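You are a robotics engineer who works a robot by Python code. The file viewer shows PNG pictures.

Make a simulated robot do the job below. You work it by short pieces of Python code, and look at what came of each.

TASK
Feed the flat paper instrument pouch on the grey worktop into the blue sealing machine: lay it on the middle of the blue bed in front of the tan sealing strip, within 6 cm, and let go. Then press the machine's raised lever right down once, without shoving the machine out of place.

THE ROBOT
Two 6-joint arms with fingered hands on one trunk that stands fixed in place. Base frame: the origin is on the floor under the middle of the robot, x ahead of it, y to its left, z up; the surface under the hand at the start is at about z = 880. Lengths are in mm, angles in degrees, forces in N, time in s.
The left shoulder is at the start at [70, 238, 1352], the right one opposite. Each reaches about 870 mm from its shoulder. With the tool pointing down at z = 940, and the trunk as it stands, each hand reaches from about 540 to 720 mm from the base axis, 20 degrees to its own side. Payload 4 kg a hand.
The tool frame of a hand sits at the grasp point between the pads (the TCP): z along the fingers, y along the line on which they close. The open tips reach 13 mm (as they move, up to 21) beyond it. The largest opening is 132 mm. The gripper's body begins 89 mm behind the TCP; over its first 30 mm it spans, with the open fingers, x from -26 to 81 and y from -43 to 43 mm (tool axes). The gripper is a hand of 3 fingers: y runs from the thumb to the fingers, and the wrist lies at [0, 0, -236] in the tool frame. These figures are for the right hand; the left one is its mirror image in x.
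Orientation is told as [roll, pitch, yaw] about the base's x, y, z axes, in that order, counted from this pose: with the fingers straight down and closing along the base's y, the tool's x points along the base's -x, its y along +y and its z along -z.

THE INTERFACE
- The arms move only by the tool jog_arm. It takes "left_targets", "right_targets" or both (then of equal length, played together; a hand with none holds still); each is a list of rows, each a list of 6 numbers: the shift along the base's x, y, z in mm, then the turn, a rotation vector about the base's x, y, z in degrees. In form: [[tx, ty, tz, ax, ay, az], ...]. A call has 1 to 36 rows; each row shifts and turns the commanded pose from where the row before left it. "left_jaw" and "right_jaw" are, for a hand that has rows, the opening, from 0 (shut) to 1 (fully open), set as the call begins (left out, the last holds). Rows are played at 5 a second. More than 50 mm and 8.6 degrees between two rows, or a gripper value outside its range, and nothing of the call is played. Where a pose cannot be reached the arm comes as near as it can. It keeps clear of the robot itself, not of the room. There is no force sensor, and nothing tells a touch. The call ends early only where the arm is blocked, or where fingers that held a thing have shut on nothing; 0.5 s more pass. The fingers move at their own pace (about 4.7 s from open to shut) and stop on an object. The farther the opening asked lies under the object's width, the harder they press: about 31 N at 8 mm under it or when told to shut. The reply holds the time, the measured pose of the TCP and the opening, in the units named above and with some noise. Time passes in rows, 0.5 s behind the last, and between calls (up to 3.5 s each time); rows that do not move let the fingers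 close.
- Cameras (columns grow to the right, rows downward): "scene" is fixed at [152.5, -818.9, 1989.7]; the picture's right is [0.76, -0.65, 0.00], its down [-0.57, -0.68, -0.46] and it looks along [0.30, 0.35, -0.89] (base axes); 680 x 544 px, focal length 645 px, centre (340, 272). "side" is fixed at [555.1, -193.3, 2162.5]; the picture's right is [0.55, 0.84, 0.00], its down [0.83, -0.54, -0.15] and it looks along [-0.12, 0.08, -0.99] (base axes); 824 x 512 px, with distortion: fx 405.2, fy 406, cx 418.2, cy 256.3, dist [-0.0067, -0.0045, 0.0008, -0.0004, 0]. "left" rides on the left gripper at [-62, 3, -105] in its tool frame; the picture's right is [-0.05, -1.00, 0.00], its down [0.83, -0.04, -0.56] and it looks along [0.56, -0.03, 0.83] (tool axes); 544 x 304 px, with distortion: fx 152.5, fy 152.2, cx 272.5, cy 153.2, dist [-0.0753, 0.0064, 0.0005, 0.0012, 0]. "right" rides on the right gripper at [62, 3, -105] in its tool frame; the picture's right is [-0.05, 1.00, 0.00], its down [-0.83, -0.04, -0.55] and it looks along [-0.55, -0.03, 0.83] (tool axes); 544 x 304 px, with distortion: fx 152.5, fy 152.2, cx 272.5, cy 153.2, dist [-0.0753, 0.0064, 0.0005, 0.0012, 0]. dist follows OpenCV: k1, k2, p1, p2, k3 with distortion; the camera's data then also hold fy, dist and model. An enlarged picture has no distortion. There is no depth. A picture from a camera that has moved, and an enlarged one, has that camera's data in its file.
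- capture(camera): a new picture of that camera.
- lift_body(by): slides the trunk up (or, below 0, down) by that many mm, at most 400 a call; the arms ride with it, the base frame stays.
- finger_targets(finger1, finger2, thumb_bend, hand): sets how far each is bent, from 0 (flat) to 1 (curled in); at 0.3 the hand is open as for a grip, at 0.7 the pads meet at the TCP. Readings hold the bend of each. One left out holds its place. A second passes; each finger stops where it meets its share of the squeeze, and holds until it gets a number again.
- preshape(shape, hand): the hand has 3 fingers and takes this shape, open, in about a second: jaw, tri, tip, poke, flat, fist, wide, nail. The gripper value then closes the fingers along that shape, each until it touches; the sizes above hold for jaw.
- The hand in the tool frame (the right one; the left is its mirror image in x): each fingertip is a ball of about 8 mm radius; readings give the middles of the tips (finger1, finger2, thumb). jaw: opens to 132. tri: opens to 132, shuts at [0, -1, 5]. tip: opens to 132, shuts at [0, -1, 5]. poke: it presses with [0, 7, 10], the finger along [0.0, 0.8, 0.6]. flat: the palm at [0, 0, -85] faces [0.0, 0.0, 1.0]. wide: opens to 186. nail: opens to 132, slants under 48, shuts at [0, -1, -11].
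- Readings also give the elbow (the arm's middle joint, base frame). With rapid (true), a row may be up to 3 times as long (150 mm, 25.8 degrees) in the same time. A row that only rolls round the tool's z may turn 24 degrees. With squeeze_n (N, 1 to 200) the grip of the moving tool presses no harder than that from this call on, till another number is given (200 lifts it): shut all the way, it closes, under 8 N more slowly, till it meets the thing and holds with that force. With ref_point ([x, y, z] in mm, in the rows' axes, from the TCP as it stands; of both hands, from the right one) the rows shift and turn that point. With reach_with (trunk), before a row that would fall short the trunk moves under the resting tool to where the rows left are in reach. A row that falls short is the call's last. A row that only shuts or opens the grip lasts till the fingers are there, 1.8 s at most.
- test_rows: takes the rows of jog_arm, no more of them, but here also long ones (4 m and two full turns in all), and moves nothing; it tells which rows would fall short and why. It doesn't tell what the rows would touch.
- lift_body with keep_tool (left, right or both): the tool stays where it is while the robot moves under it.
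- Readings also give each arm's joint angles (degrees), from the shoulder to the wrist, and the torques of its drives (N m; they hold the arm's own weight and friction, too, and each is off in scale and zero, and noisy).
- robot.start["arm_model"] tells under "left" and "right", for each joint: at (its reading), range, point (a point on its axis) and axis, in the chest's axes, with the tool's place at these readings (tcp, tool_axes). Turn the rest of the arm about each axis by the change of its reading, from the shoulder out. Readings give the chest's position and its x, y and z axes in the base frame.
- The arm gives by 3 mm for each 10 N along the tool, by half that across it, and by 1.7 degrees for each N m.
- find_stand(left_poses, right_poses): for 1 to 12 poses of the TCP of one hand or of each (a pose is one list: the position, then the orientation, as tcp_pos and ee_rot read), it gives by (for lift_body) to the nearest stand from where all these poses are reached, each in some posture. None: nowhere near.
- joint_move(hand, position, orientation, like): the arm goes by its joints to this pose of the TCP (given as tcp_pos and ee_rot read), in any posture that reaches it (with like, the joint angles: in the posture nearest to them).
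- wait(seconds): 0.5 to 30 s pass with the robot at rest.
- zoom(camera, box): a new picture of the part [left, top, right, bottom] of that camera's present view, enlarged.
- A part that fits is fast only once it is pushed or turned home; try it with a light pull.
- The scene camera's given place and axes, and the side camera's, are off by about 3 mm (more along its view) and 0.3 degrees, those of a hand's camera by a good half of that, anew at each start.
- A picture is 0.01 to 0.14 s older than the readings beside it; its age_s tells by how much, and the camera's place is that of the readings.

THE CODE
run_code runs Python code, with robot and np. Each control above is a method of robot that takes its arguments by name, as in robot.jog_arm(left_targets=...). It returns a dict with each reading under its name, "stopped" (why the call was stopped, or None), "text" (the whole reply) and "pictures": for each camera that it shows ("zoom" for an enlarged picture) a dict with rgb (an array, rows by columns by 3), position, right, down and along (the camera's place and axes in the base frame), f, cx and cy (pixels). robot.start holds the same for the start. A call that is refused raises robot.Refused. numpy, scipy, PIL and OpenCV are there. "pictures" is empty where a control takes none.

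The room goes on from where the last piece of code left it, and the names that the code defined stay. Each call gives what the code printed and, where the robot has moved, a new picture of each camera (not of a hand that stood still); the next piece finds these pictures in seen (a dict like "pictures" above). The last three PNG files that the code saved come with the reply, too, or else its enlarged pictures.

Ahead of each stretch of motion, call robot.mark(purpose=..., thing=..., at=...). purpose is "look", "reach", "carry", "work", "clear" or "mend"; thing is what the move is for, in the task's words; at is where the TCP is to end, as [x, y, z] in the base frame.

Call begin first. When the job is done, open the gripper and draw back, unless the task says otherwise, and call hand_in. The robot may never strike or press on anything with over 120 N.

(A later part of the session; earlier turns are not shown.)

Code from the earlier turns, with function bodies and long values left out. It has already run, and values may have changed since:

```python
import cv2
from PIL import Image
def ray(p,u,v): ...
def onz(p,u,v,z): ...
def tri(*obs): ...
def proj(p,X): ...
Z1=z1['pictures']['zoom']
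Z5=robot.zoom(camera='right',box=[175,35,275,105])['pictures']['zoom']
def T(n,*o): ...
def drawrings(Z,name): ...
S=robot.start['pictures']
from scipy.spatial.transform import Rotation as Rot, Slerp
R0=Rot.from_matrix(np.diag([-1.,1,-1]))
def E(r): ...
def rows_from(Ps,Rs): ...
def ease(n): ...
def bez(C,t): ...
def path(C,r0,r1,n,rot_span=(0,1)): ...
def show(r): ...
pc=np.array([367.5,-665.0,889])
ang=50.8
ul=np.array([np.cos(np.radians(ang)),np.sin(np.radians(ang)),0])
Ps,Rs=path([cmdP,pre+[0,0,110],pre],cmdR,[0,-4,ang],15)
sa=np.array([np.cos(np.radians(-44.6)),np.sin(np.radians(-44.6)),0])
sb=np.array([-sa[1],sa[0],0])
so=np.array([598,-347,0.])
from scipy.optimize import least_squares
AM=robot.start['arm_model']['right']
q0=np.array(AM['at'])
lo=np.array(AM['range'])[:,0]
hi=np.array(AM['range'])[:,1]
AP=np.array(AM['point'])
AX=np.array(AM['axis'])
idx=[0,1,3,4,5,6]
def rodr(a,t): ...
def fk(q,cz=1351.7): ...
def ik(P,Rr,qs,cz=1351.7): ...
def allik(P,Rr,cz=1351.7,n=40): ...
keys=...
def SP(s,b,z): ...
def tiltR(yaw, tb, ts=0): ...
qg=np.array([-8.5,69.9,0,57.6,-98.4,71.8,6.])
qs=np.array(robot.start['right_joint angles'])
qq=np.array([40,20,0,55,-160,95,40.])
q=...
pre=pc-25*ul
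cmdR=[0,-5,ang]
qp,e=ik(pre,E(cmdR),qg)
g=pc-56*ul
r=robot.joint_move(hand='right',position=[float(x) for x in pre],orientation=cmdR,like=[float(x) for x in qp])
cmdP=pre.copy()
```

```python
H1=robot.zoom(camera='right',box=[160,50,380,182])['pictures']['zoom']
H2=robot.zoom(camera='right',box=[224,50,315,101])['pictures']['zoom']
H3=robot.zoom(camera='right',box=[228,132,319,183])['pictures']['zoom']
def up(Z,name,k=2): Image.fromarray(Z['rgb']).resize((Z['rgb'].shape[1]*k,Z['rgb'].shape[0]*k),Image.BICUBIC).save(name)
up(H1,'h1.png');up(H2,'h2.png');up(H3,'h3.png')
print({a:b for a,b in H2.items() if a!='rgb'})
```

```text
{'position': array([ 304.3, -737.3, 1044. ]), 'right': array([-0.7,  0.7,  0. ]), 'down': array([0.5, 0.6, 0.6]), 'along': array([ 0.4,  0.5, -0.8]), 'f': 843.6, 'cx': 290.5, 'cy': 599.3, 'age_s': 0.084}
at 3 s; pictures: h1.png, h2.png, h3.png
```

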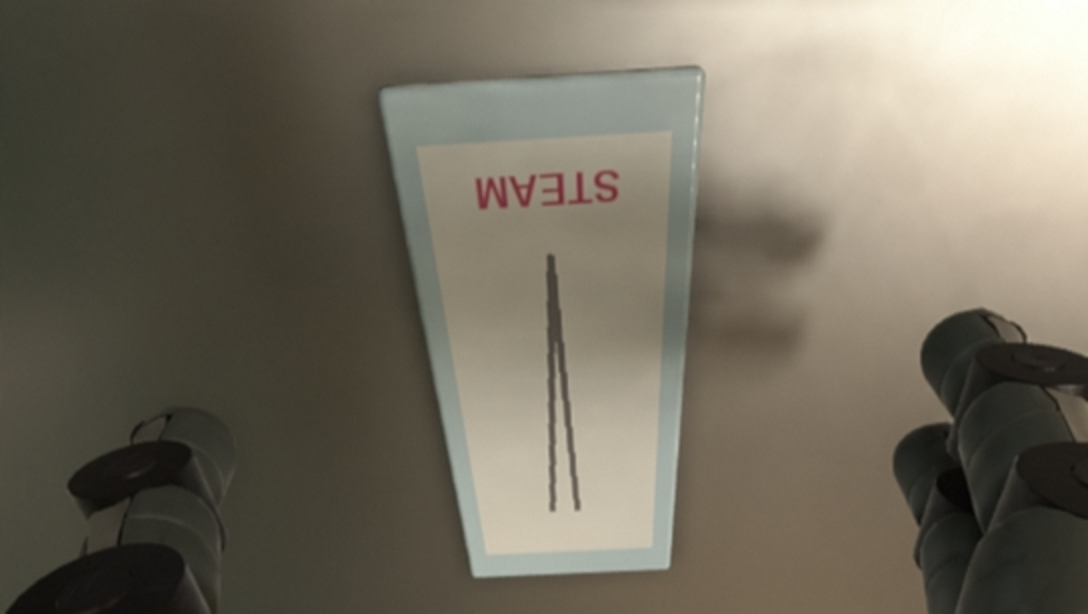

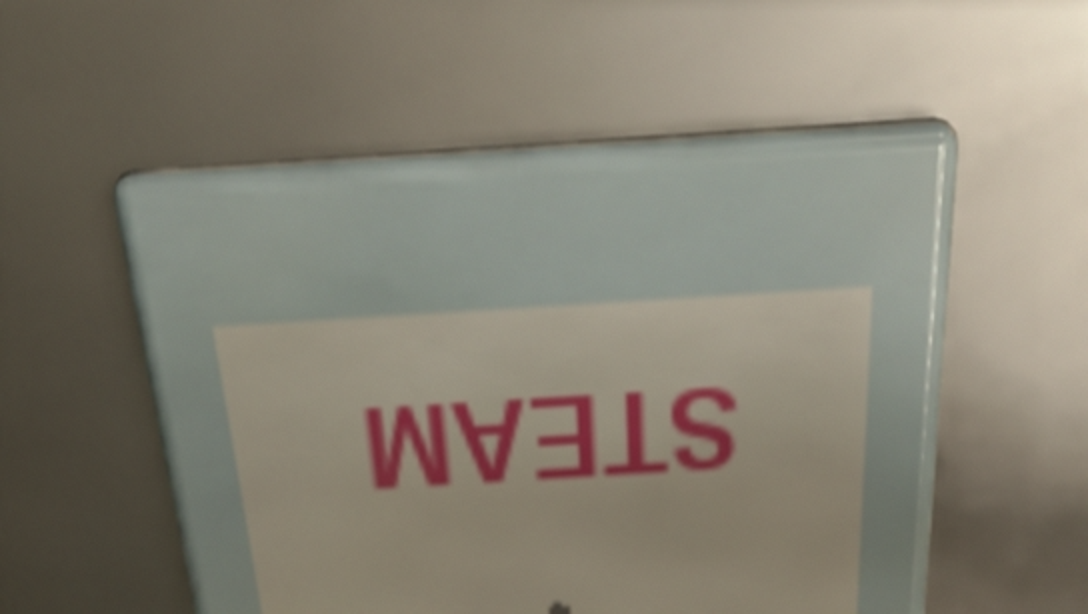

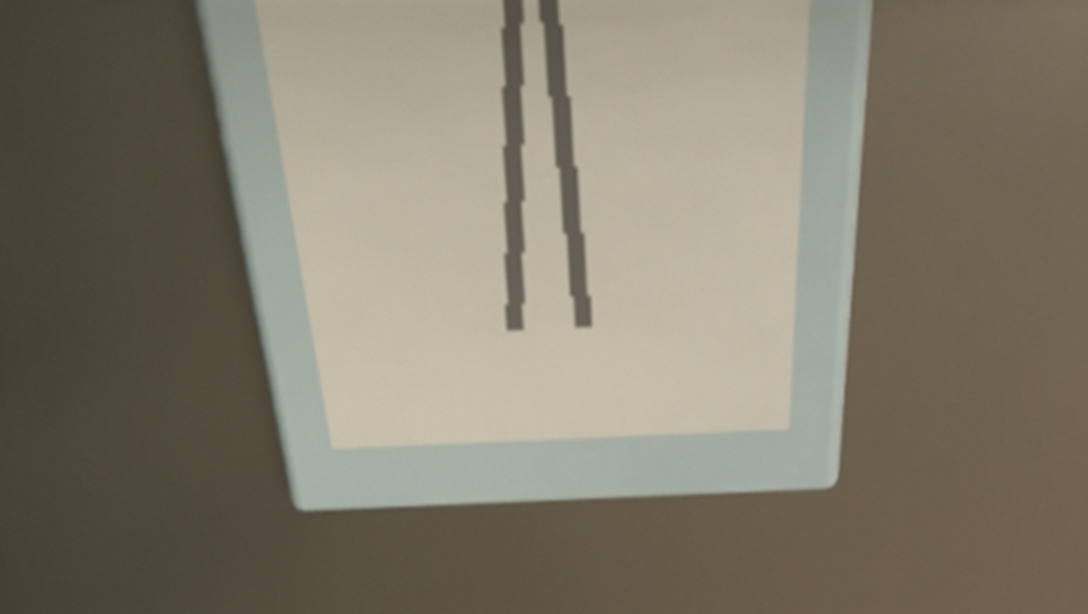

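```python
T('TL',(Z1,261,136),(Z5,361,192),(H3,789/2,429/2))
T('TR',(Z1,396,134),(Z5,327,253),(H3,333/2,448/2))
T('BL',(Z1,271,447),(Z5,212,81),(H2,872/2,287/2))
T('BR',(Z1,413,445),(Z5,182,152),(H2,213/2,326/2))
T('TL',(Z5,361,192),(H3,789/2,429/2))
T('TR',(Z5,327,253),(H3,333/2,448/2))
T('BL',(Z5,212,81),(H2,872/2,287/2))
T('BR',(Z5,182,152),(H2,213/2,326/2))
for z in (884,886,888,890):
    c=[onz(H3,789/2,429/2,z),onz(H3,333/2,448/2,z),onz(H2,872/2,287/2,z),onz(H2,213/2,326/2,z)]
    s=[onz(Z1,261,136,z),onz(Z1,396,134,z),onz(Z1,271,447,z),onz(Z1,413,445,z)]
    f=lambda c:np.array([np.linalg.norm(c[0]-c[1]),np.linalg.norm(c[2]-c[3]),np.linalg.norm(c[0]-c[2]),np.linalg.norm(c[1]-c[3])])
    o=[onz(H3,837/2,488/2,z-1.5),onz(H3,295/2,512/2,z-1.5),onz(H2,958/2,122/2,z-1.5),onz(H2,114/2,176/2,z-1.5)]
    d=c[0]+c[1]-c[2]-c[3]
    print(z,f(c),f(s),np.mean(c,0),np.degrees(np.arctan2(d[1],d[0])).round(1),'outer',f(o),np.mean(o,0))
def tips(r):
    R=(E(r['right_ee_rot'])*R0).as_matrix();return np.array(r['right_tcp_pos'])+np.array(r['right_fingertips'])@R.T
im=np.array(Image.open('h1.png'))
for t in tips(r):
    u=np.random.default_rng(0).normal(size=(2000,3));u/=np.linalg.norm(u,axis=1)[:,None]
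    h=cv2.convexHull((proj(H1,t+8*u)*2).round().astype(np.int32));cv2.polylines(im,[h],True,(255,255,0),1)
Image.fromarray(im).save('h1b.png');print(tips(r))
Zs=robot.zoom(camera='scene',box=[345,160,530,305])['pictures']['zoom']
Zt=robot.zoom(camera='right',box=[200,215,320,282])['pictures']['zoom']
up(Zs,'zs.png');up(Zt,'zt.png')
```

```text
TL [ 385.9 -599.5  883.5] [1.6 0.9 0.7]
TR [ 430.1 -635.4  883.2] [1.2 0.7 0.8]
BL [ 306.3 -697.7  885. ] [1.5 0.4 1.8]
BR [ 349.5 -733.6  886.2] [1.5 0.5 1.7]
TL [ 385.1 -599.8  883.4] [0.1 0.1]
TR [ 429.4 -635.8  883.4] [0.4 0.4]
BL [ 305.7 -698.3  882.9] [0.9 0.9]
BR [ 349.3 -734.6  883.7] [0.8 0.8]
884 [ 56.3  56.4 126.7 126.7] [ 56.5  56.4 125.8 125.9] [ 366.7 -667.3  884. ] 50.8 outer [ 69.6  69.2 150.4 150.6] [ 367.  -666.8  882.5]
886 [ 55.6  55.7 125.1 125.1] [ 56.4  56.2 125.6 125.7] [ 365.9 -668.1  886. ] 50.8 outer [ 68.8  68.4 148.5 148.7] [ 366.2 -667.6  884.5]
888 [ 54.9  54.9 123.5 123.5] [ 56.3  56.1 125.4 125.5] [ 365.1 -669.   888. ] 50.8 outer [ 67.9  67.5 146.7 146.9] [ 365.4 -668.5  886.5]
890 [ 54.2  54.2 121.9 121.9] [ 56.2  56.  125.2 125.2] [ 364.3 -669.9  890. ] 50.8 outer [ 67.1  66.7 144.8 145. ] [ 364.6 -669.4  888.5]
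[[ 286.9 -645.1  939. ]
 [ 302.  -627.5  940.2]
 [ 409.3 -730.1  940.8]]
at 3 s; pictures: h1b.png, zs.png, zt.png
```

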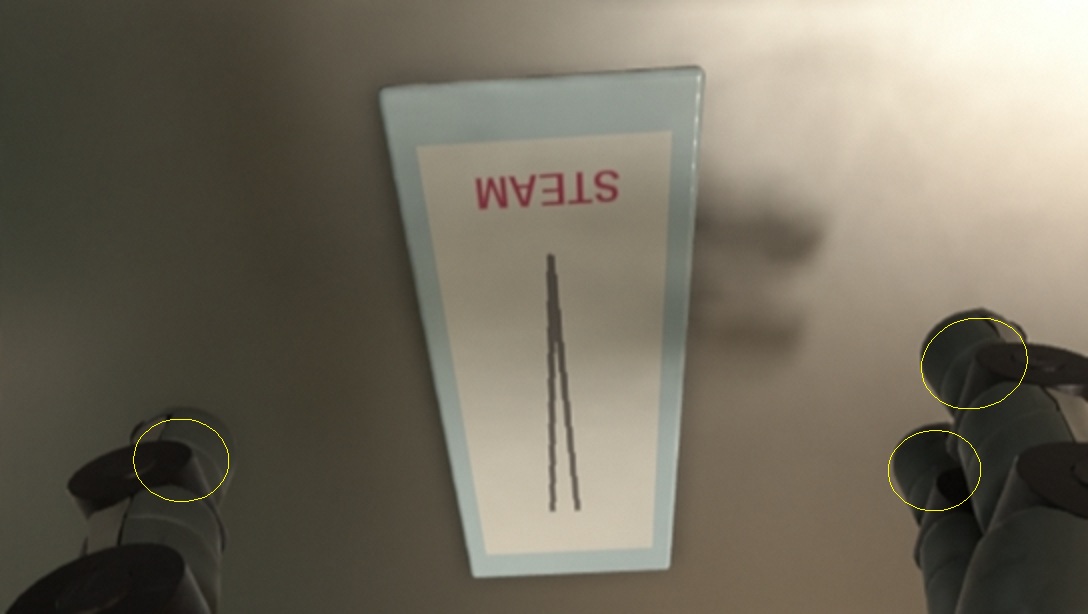

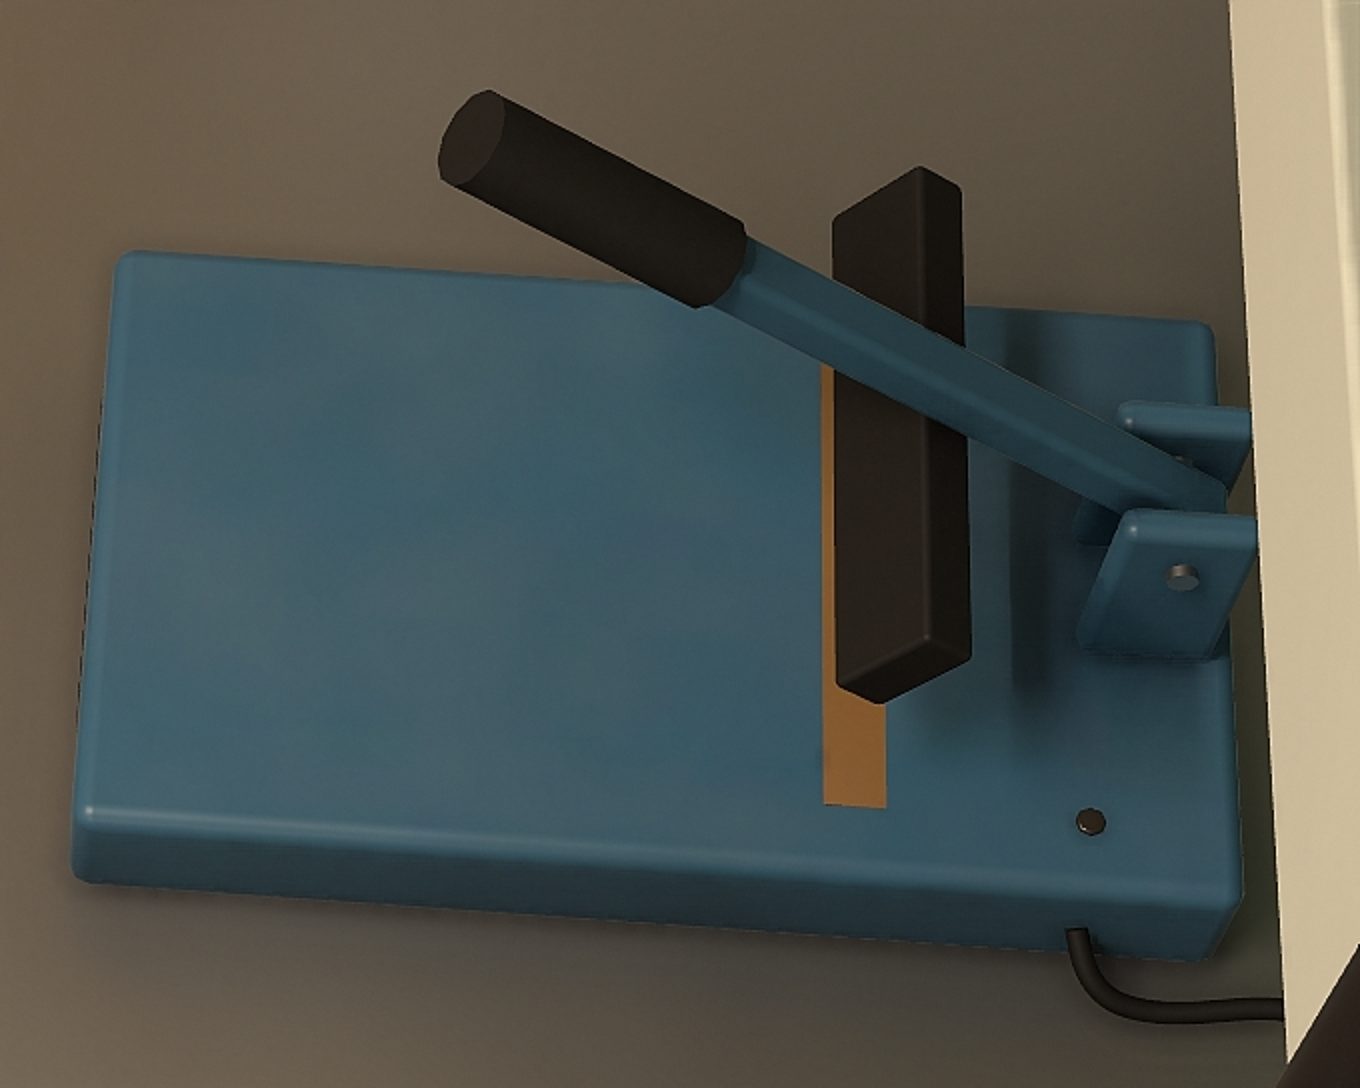

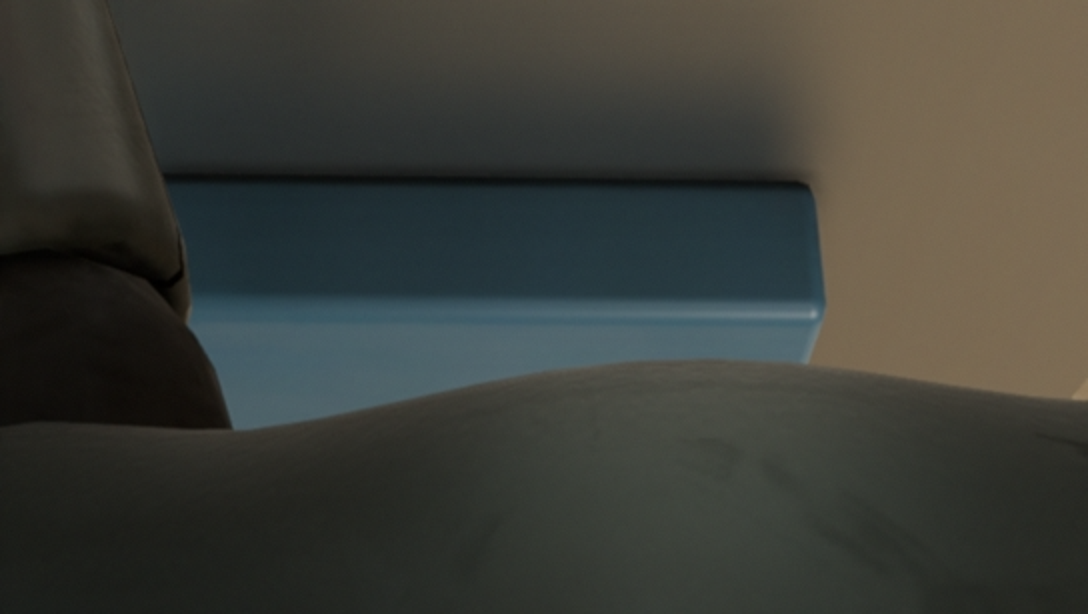

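```python
from scipy.ndimage import map_coordinates
us=np.array([ul[1],-ul[0],0])
def ortho(Z,c,e1,e2,r1,r2,res):
    a=np.arange(r1[0],r1[1],res);b=np.arange(r2[0],r2[1],res)
    A,B=np.meshgrid(a,b);P=c+A[...,None]*e1+B[...,None]*e2
    uv=proj(Z,P.reshape(-1,3)).reshape(A.shape+(2,)).astype(np.float32)
    return cv2.remap(Z['rgb'],uv[...,0],uv[...,1],cv2.INTER_CUBIC),a,b
Zc2=robot.zoom(camera='side',box=[255,330,305,372])['pictures']['zoom']
c=np.array([366.7,-667.3,884.])
im,a,b=ortho(Zc2,c,ul,us,(58,88),(-20,20),0.25)
pr=im.astype(float).mean(0)
for x,p in zip(a,pr):
    if 60<x<68 or 71<x<82: print(x,p)
im,a,b=ortho(Zc2,c,ul,us,(45,95),(-45,45),0.1);Image.fromarray(im).save('o.png')
T('sealer bottom corner',(Zs,78/2,880/2),(Zt,811/2,182/2))
Ze1=robot.zoom(camera='right',box=[420,0,540,120])['pictures']['zoom'];up(Ze1,'e1.png')
Image.fromarray(S['right']['rgb'][:140,240:380]).resize((980,980),Image.BICUBIC).save('e0.png')
```

```text
60.25 [205.5 189.2 179.9]
60.5 [205.6 189.3 180. ]
60.75 [205.6 189.3 180.1]
61.0 [205.6 189.2 179.9]
61.25 [205.6 189.2 179.9]
61.5 [205.8 189.6 180.7]
61.75 [204.2 189.6 181.5]
62.0 [197.6 186.6 180.5]
62.25 [186.  180.1 176.7]
62.5 [175.8 174.5 173.5]
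62.75 [171.2 172.7 173.3]
63.0 [170.7 173.1 174.2]
63.25 [170.7 173.4 174.4]
63.5 [170.9 173.6 174.5]
63.75 [170.9 173.6 174.5]
64.0 [170.9 173.6 174.5]
64.25 [171.  173.6 174.5]
64.5 [171.  173.7 174.5]
64.75 [170.9 173.6 174.5]
65.0 [171.  173.6 174.5]
65.25 [170.9 173.6 174.5]
65.5 [170.9 173.6 174.5]
65.75 [171.  173.6 174.5]
66.0 [170.9 173.5 174.4]
66.25 [170.8 173.5 174.5]
66.5 [171.  173.7 174.6]
66.75 [171.1 173.7 174.6]
67.0 [170.9 173.5 174.4]
67.25 [170.9 173.5 174.5]
67.5 [170.8 173.5 174.3]
67.75 [170.9 173.5 174.3]
71.25 [171.5 174.  174.7]
71.5 [171.5 173.9 174.8]
71.75 [171.4 173.9 174.7]
72.0 [171.6 174.1 174.8]
72.25 [170.9 173.4 174. ]
72.5 [168.4 170.9 171.4]
72.75 [164.2 166.6 167.1]
73.0 [158.5 160.6 161. ]
73.25 [151.7 153.8 153.8]
73.5 [143.5 145.4 145. ]
73.75 [133.5 134.5 133.4]
74.0 [122.8 121.7 119.1]
74.25 [110.6 106.4 102. ]
74.5 [94.3 87.5 81.2]
74.75 [77.  68.7 61.3]
75.0 [69.9 61.1 53.2]
75.25 [76.7 67.7 59.6]
75.5 [87.3 77.9 69.6]
75.75 [94.1 84.1 75.8]
76.0 [99.1 88.7 80.2]
76.25 [105.5  94.4  86. ]
76.5 [113.1 101.3  92.8]
76.75 [120.5 108.1  99.3]
77.0 [126.5 113.5 104.5]
77.25 [131.  117.5 108.3]
77.5 [134.1 120.4 111. ]
77.75 [136.2 122.3 112.8]
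78.0 [137.2 123.4 113.9]
78.25 [137.4 123.6 114. ]
78.5 [137.6 123.8 114. ]
78.75 [137.8 123.9 114.2]
79.0 [137.8 124.  114.3]
79.25 [137.9 124.  114.3]
79.5 [137.9 124.1 114.3]
79.75 [138.  124.1 114.4]
80.0 [138.1 124.1 114.4]
80.25 [138.2 124.2 114.4]
80.5 [138.  124.1 114.3]
80.75 [138.2 124.2 114.4]
81.0 [138.2 124.4 114.4]
81.25 [138.4 124.5 114.4]
81.5 [138.4 124.5 114.5]
81.75 [138.4 124.5 114.6]
sealer bottom corner [ 540.  -406.9  881.1] [1.2 1.2]
at 3 s; pictures: o.png, e1.png, e0.png
```

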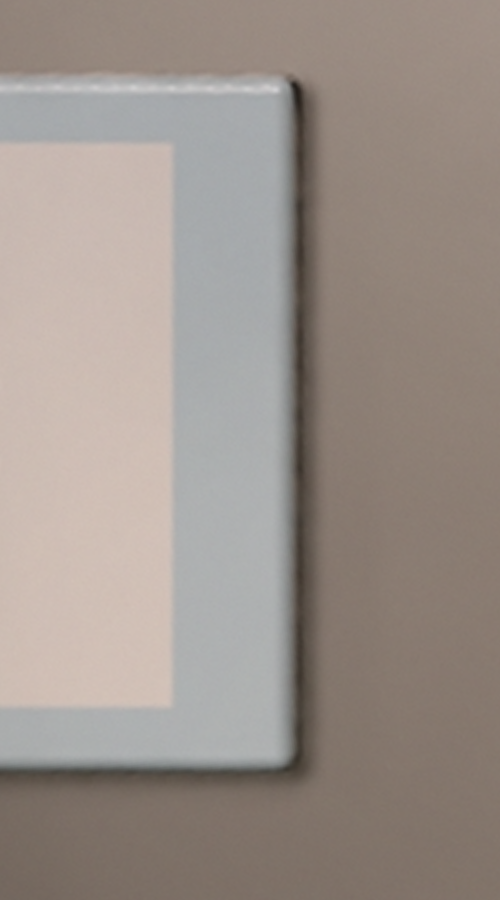

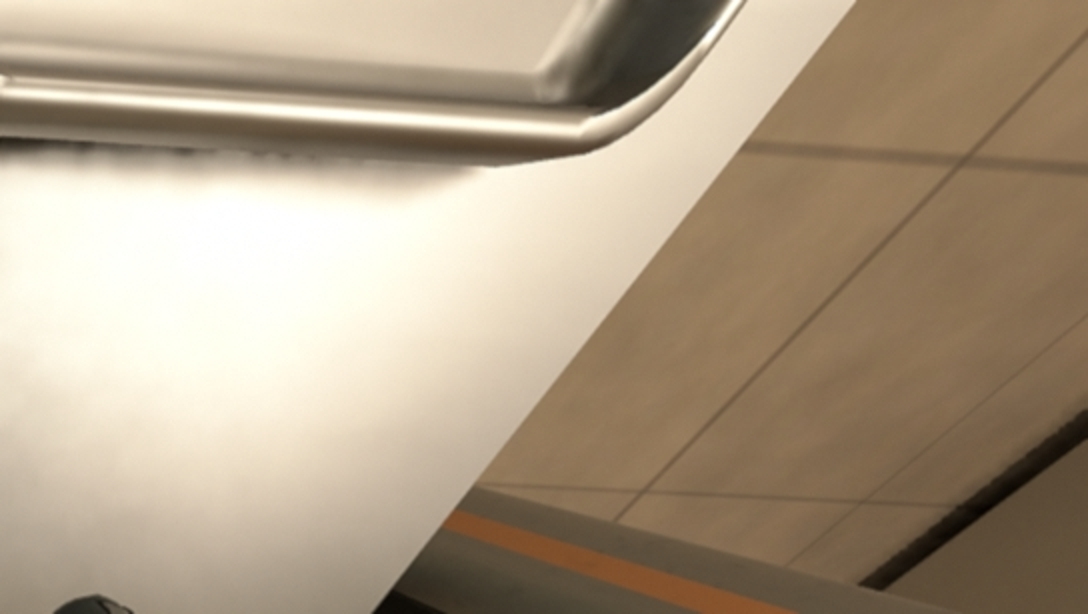

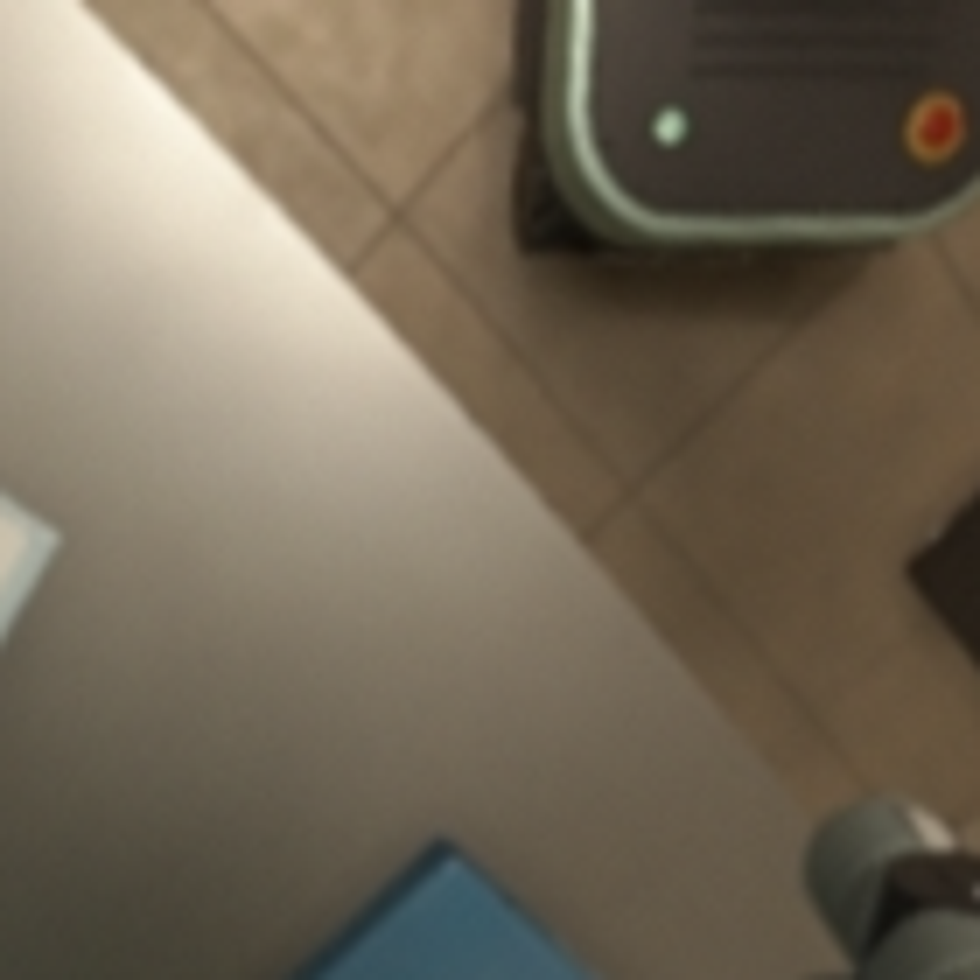

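```python
pc=np.array([366.7,-667.3,884.])
def go(C,r1,n,jaw=None,rot_span=(0,1),test=False,extra=0,**kw):
    global cmdP,cmdR
    Ps,Rs=path([cmdP]+list(C),cmdR,r1,n,rot_span)
    rows=rows_from(Ps,Rs)+[[0.]*6]*extra
    t=robot.test_rows(right_targets=rows)['text']
    if test or 'would fall short' in t:
        print(t);print(np.array(rows));return None
    if jaw is not None: kw['right_jaw']=jaw
    r=robot.jog_arm(right_targets=rows,**kw)
    cmdP=Ps[-1].copy();cmdR=list(r1);print('cmd',cmdP,cmdR);show(r);return r
g=pc-52*ul;g[2]=903.5
print(ik(g,E([0,0,ang]),qg))
r=go([g+[0,0,18],g],[0,0,ang],8,jaw=0.63)
if r: print(tips(r))
```

```text
(array([  -7.9,   69.6,    0. ,   60.6, -104.1,   73.3,   10.5]), np.float64(2.852355161778463e-13))
cmd [ 333.8 -707.6  903.5] [0, 0, 50.8]
stopped None
time 5.4
right_tcp_pos [334.7, -707.0, 902.8]
right_ee_rot [-0.2, 0.0, 50.7]
right_opening 82.3
right_bend [0.45, 0.45, 0.45]
right_fingertips [[12.6, 49.0, 5.1], [-11.7, 49.4, 4.7], [-0.1, -51.4, 4.1]]
right_joint angles [-9.2, 70.5, 0.0, 61.6, -103.1, 72.6, 11.4]
right_joint torques [5.93, 14.59, -0.91, 1.25, 0.13, 0.0, -0.01]
right_elbow [82.5, -542.2, 1241.2]
chest position [1.9, -0.7, 1351.7]
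[[ 288.8 -685.7  897.5]
 [ 303.9 -666.7  897.9]
 [ 374.5 -739.5  898.9]]
at 5 s; pictures: scene, right, side
```

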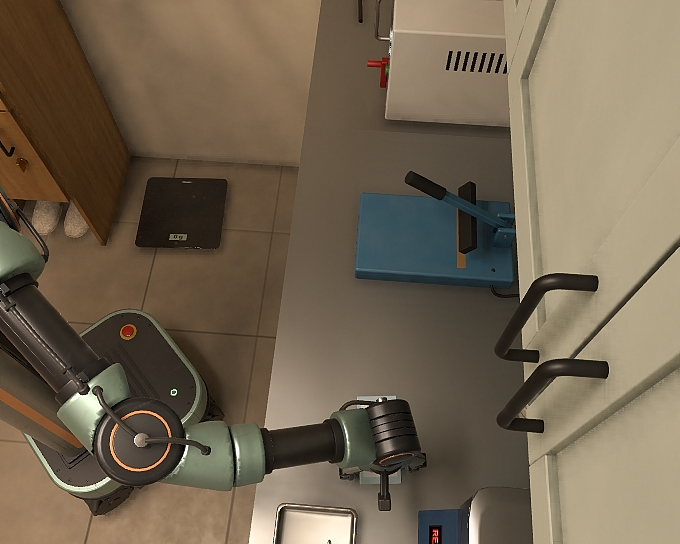

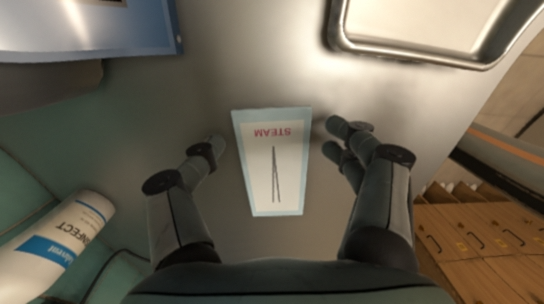

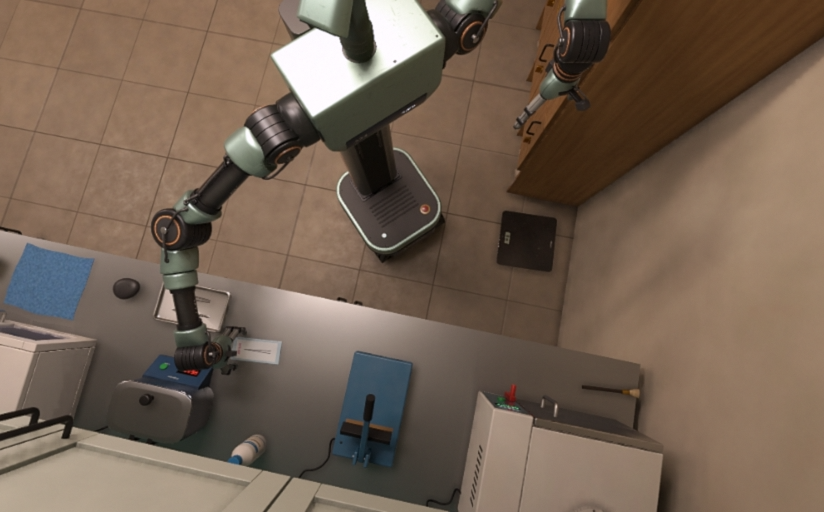

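```python
H4=robot.zoom(camera='right',box=[180,90,370,197])['pictures']['zoom'];up(H4,'h4.png')
H5=robot.zoom(camera='right',box=[228,172,326,227])['pictures']['zoom'];up(H5,'h5.png')
Zu=robot.zoom(camera='side',box=[195,320,295,382])['pictures']['zoom'];up(Zu,'zu.png',1)
```

```text
at 5 s; pictures: h4.png, h5.png, zu.png
```

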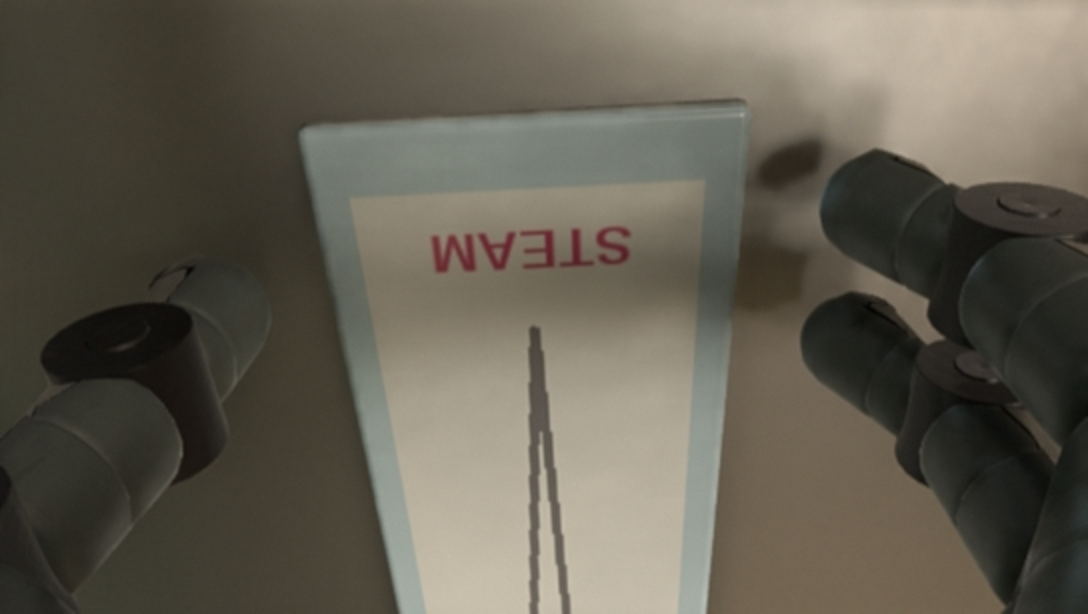

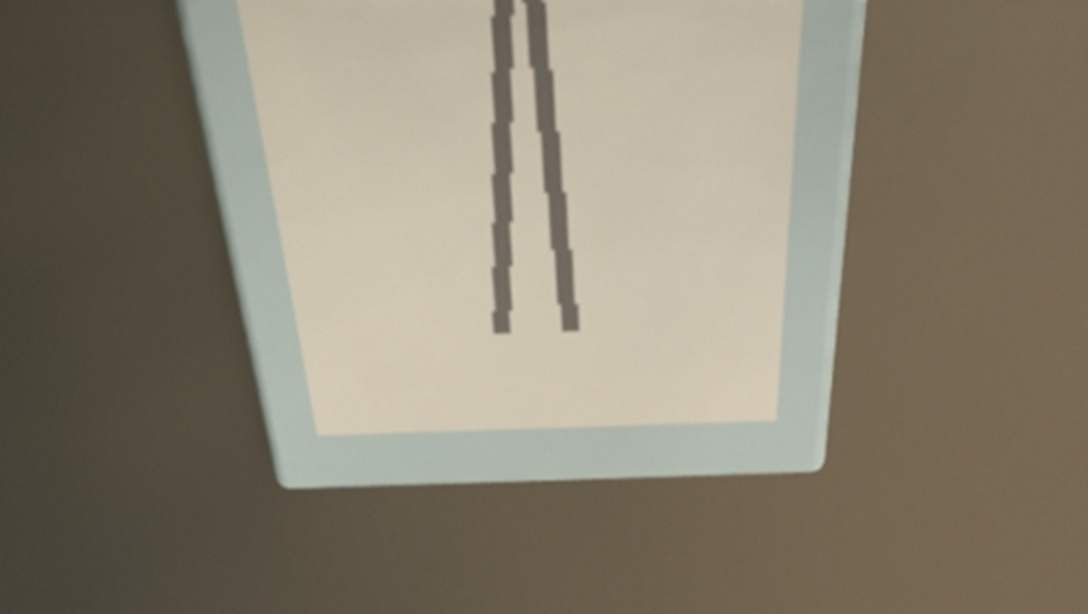

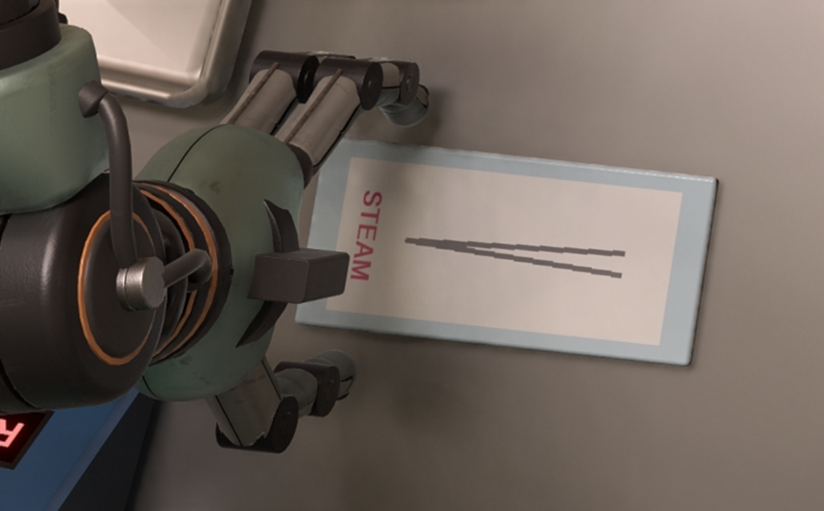

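```python
for z in (882,884,886):
    c=[onz(H5,777/2,420/2,z),onz(H5,318/2,436/2,z),onz(H4,706/2,179/2,z),onz(H4,350/2,198/2,z)]
    d=c[0]+c[1]-c[2]-c[3]
    print(z,f(c),np.mean(c,0),np.degrees(np.arctan2(d[1],d[0])).round(1), 'tcp off',((np.array(r['right_tcp_pos'])-np.mean(c,0))@np.array([ul,us]).T))
g=cmdP.copy();g[2]=892.0
r=go([g],[0.1,0,ang],4)
if r: print(tips(r))
H6=robot.zoom(camera='right',box=[180,90,370,197])['pictures']['zoom'];up(H6,'h6.png')
```

```text
882 [ 57.4  57.4 128.8 128.9] [ 366.6 -666.   882. ] 50.9 tcp off [-51.9   1.2]
884 [ 56.5  56.5 126.7 126.9] [ 365.4 -667.4  884. ] 50.9 tcp off [-50.1   1.3]
886 [ 55.6  55.6 124.7 124.8] [ 364.2 -668.7  886. ] 50.9 tcp off [-48.3   1.3]
cmd [ 333.8 -707.6  892. ] [0.1, 0, 50.8]
stopped None
time 6.9
right_tcp_pos [334.0, -706.9, 894.3]
right_ee_rot [0.3, 0.2, 50.8]
right_opening 82.4
right_bend [0.45, 0.45, 0.45]
right_fingertips [[12.6, 49.0, 5.1], [-11.7, 49.4, 4.7], [-0.1, -51.4, 4.1]]
right_joint angles [-6.3, 67.9, 0.0, 59.6, -106.3, 73.8, 9.9]
right_joint torques [4.5, 12.67, -0.95, 1.38, 0.19, 0.08, 0.01]
right_elbow [85.0, -536.0, 1229.5]
chest position [1.8, -0.3, 1351.8]
[[ 288.  -685.7  889.5]
 [ 303.1 -666.6  889.8]
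 [ 373.9 -739.3  889.9]]
at 7 s; pictures: scene, right, side, h6.png
```

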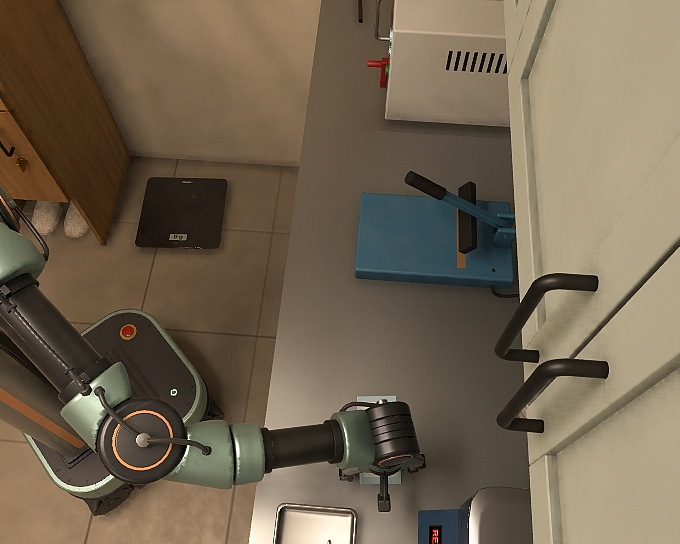

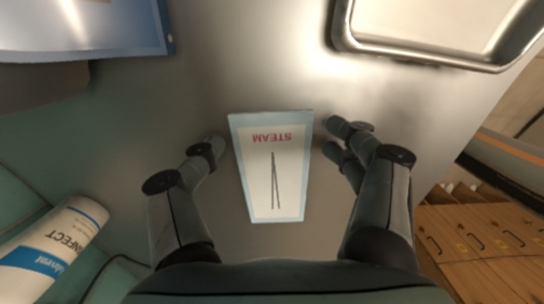

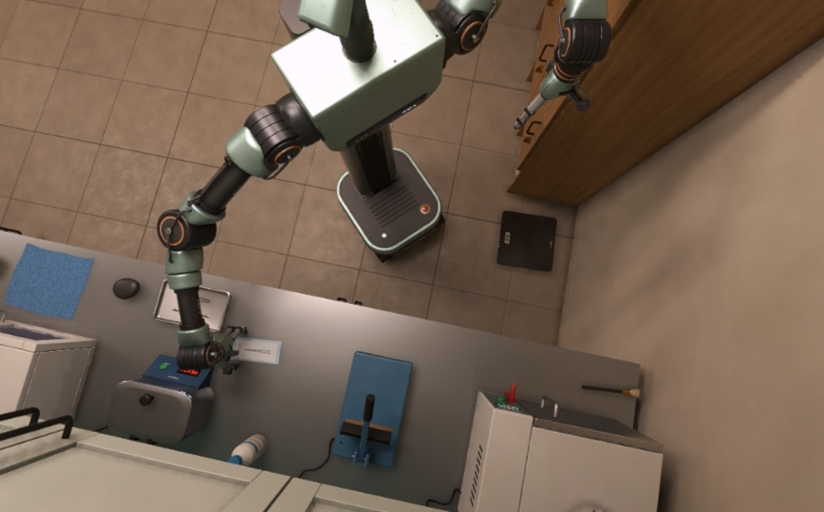

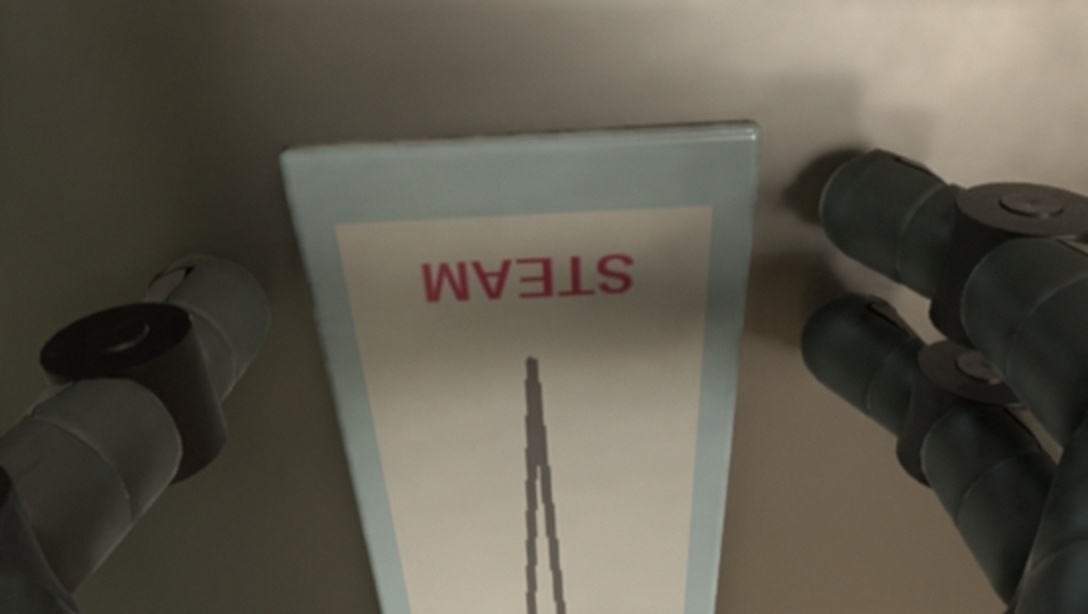

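```python
def intool(p,u,v,r,axis,val):
    R=(E(r['right_ee_rot'])*R0).as_matrix();o,d=ray(p,u,v)
    o=R.T@(o-np.array(r['right_tcp_pos']));d=R.T@d
    return o+d*(val-o[axis])/d[axis]
print('f1 distal hinge',intool(H6,1028/2,205/2,r,0,22))
print('f2 distal hinge',intool(H6,980/2,367/2,r,0,-2))
print('th distal hinge',intool(H6,120/2,335/2,r,0,11))
print('f1 mid hinge',intool(seen['right'],397,152,r,0,23))
print('th mid hinge',intool(seen['right'],161,182,r,0,12))
H7=robot.zoom(camera='right',box=[290,112,381,163])['pictures']['zoom']
H8=robot.zoom(camera='right',box=[170,118,261,169])['pictures']['zoom']
def upg(Z,name,k=2,g=0.6):
    a=(255*(Z['rgb']/255.)**g).astype(np.uint8);Image.fromarray(a).resize((a.shape[1]*k,a.shape[0]*k),Image.BICUBIC).save(name)
upg(H7,'h7.png');upg(H8,'h8.png')
print(proj(S['left'],[r['right_tcp_pos']]))
L1=robot.zoom(camera='left',box=[514,88,544,124])['pictures']['zoom'];upg(L1,'l1.png',2,0.8)
```

```text
f1 distal hinge [ 22.   59.  -16.2]
f2 distal hinge [ -2.   60.4 -13.8]
th distal hinge [ 11.  -49.5 -17.4]
f1 mid hinge [ 23.   59.8 -49.5]
th mid hinge [ 12.  -56.  -51.6]
[[548.9 104.1]]
at 7 s; pictures: h7.png, h8.png, l1.png
```

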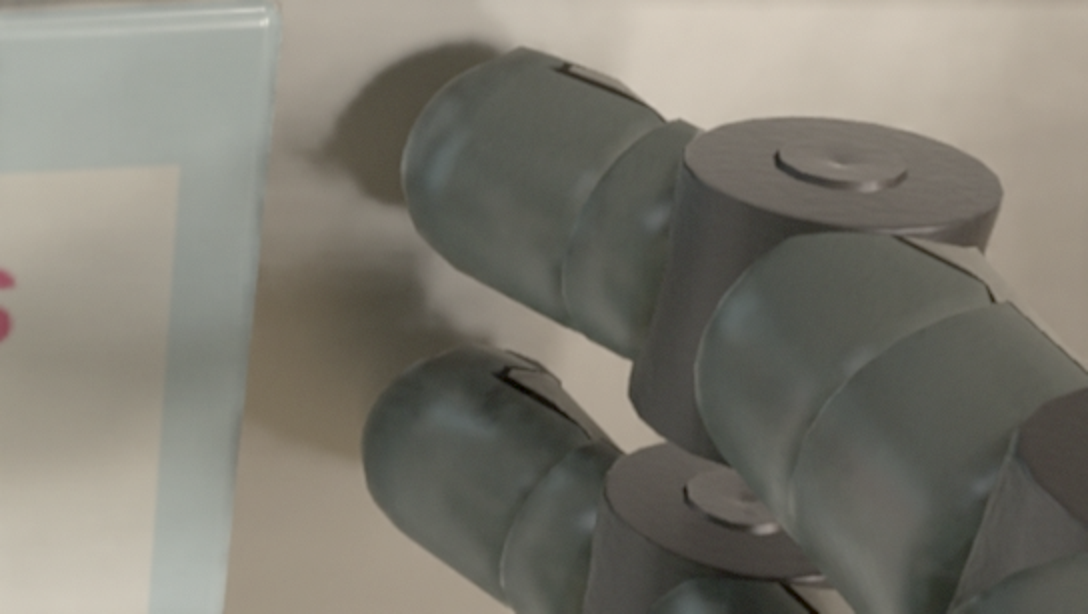

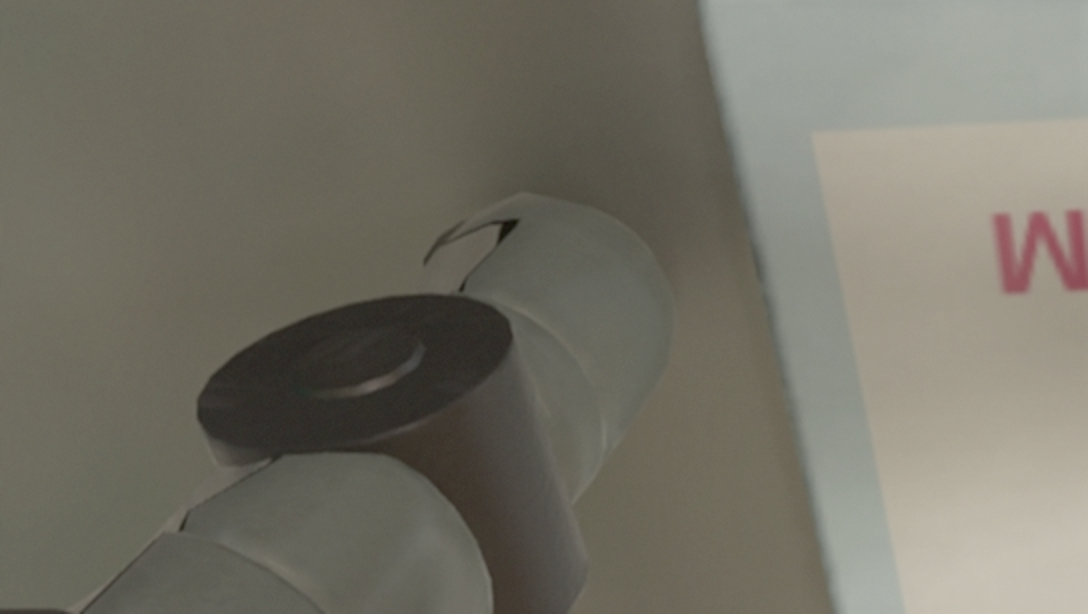

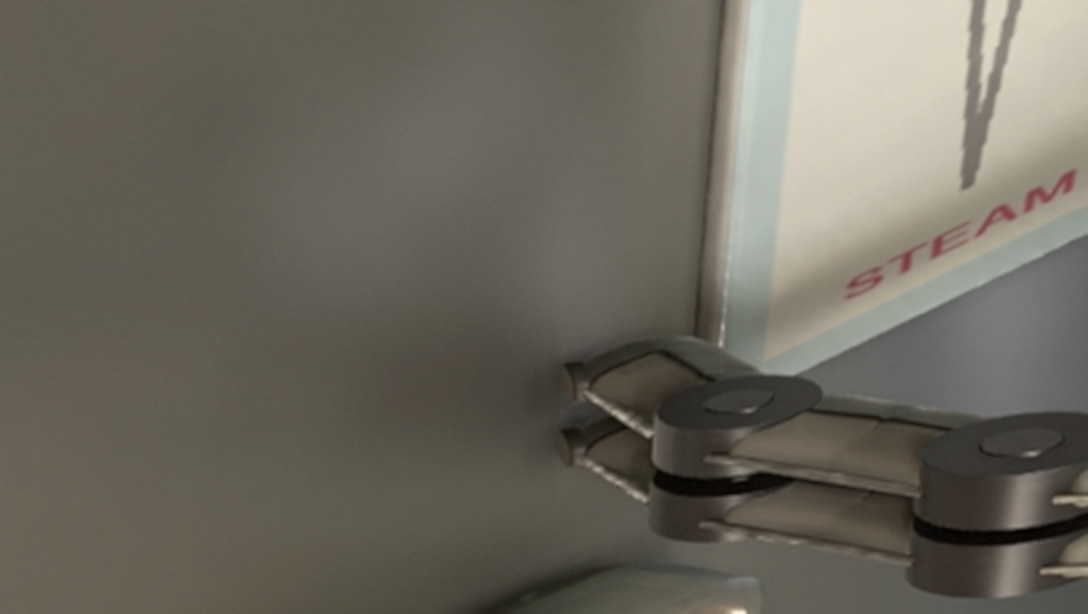

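```python
print({a:b for a,b in L1.items() if a!='rgb'})
bl=onz(L1,766/2,360/2,885);print(bl, onz(L1,968/2,187/2,885))
for dz in (0,2,4,5,6,8,10):
    print(dz,proj(L1,[bl+10*ul-6.8*us-[0,0,dz]])*2)
L2=robot.zoom(camera='left',box=[524,100,540,116])['pictures']['zoom'];upg(L2,'l2.png',2,0.8)
print(proj(L1,[bl]),proj(S['left'],[SP(0,0,921),SP(80,0,1101),SP(270,0,969)]))
L3=robot.zoom(camera='left',box=[500,0,544,70])['pictures']['zoom'];upg(L3,'l3.png',2,0.8)
```

```text
{'position': array([ 375.4,  328.6, 1371. ]), 'right': array([ 0.1, -1. , -0. ]), 'down': array([-0.8, -0. ,  0.6]), 'along': array([-0.6, -0. , -0.8]), 'f': 993.5, 'cx': -1777.1, 'cy': 545.3, 'age_s': 0.103}
[ 310.7 -694.8  885. ] [ 348.3 -692.8  885. ]
0 [[725.  352.3]]
2 [[709.8 350.2]]
4 [[694.8 348.1]]
5 [[687.3 347.1]]
6 [[679.9 346. ]]
8 [[665. 344.]]
10 [[650.3 341.9]]
[[383.6 179.8]] [[   598.6    -37.5]
 [ 50382.5 -23353.1]
 [ 24353.8 -14227. ]]
at 7 s; pictures: l2.png, l3.png
```

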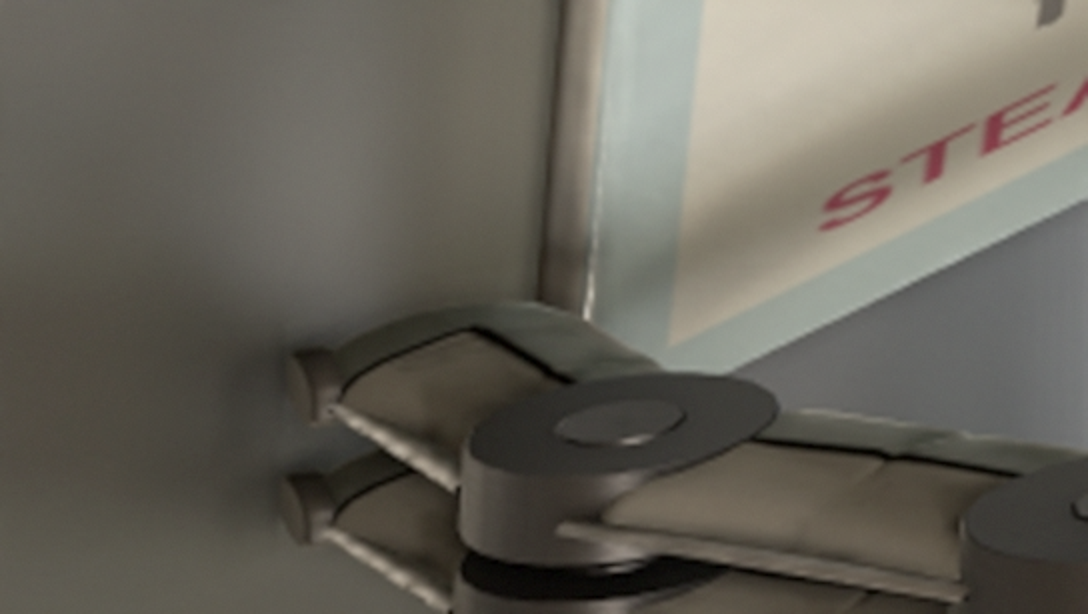

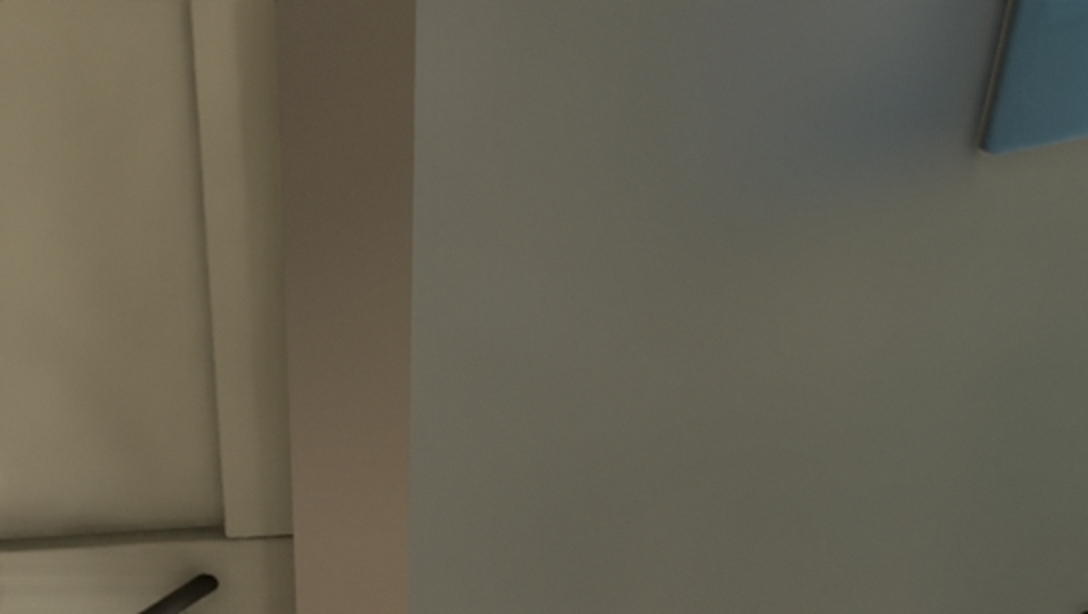

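```python
r=robot.jog_arm(right_targets=[[0.]*6],right_jaw=0.0,squeeze_n=12)
show(r);print(tips(r))
H9=robot.zoom(camera='right',box=[180,90,370,197])['pictures']['zoom'];upg(H9,'h9.png',2,0.8)
L4=robot.zoom(camera='left',box=[524,100,540,116])['pictures']['zoom'];upg(L4,'l4.png',2,0.8)
```

```text
stopped None
time 9.6
right_tcp_pos [334.0, -706.7, 894.6]
right_ee_rot [0.0, 0.1, 50.8]
right_opening 62.6
right_bend [0.55, 0.55, 0.48]
right_fingertips [[11.8, 33.3, 4.5], [-11.6, 32.4, 4.8], [-0.4, -47.0, 3.8]]
right_joint angles [-6.6, 68.1, 0.0, 59.8, -106.1, 73.5, 10.0]
right_joint torques [3.99, 13.76, -0.89, 1.8, 0.3, -0.18, 0.1]
right_elbow [88.2, -535.5, 1229.4]
chest position [1.6, 0.1, 1351.7]
[[ 300.7 -694.8  890.1]
 [ 316.2 -677.2  889.8]
 [ 370.7 -736.1  890.8]]
at 10 s; pictures: scene, right, side, h9.png, l4.png
```

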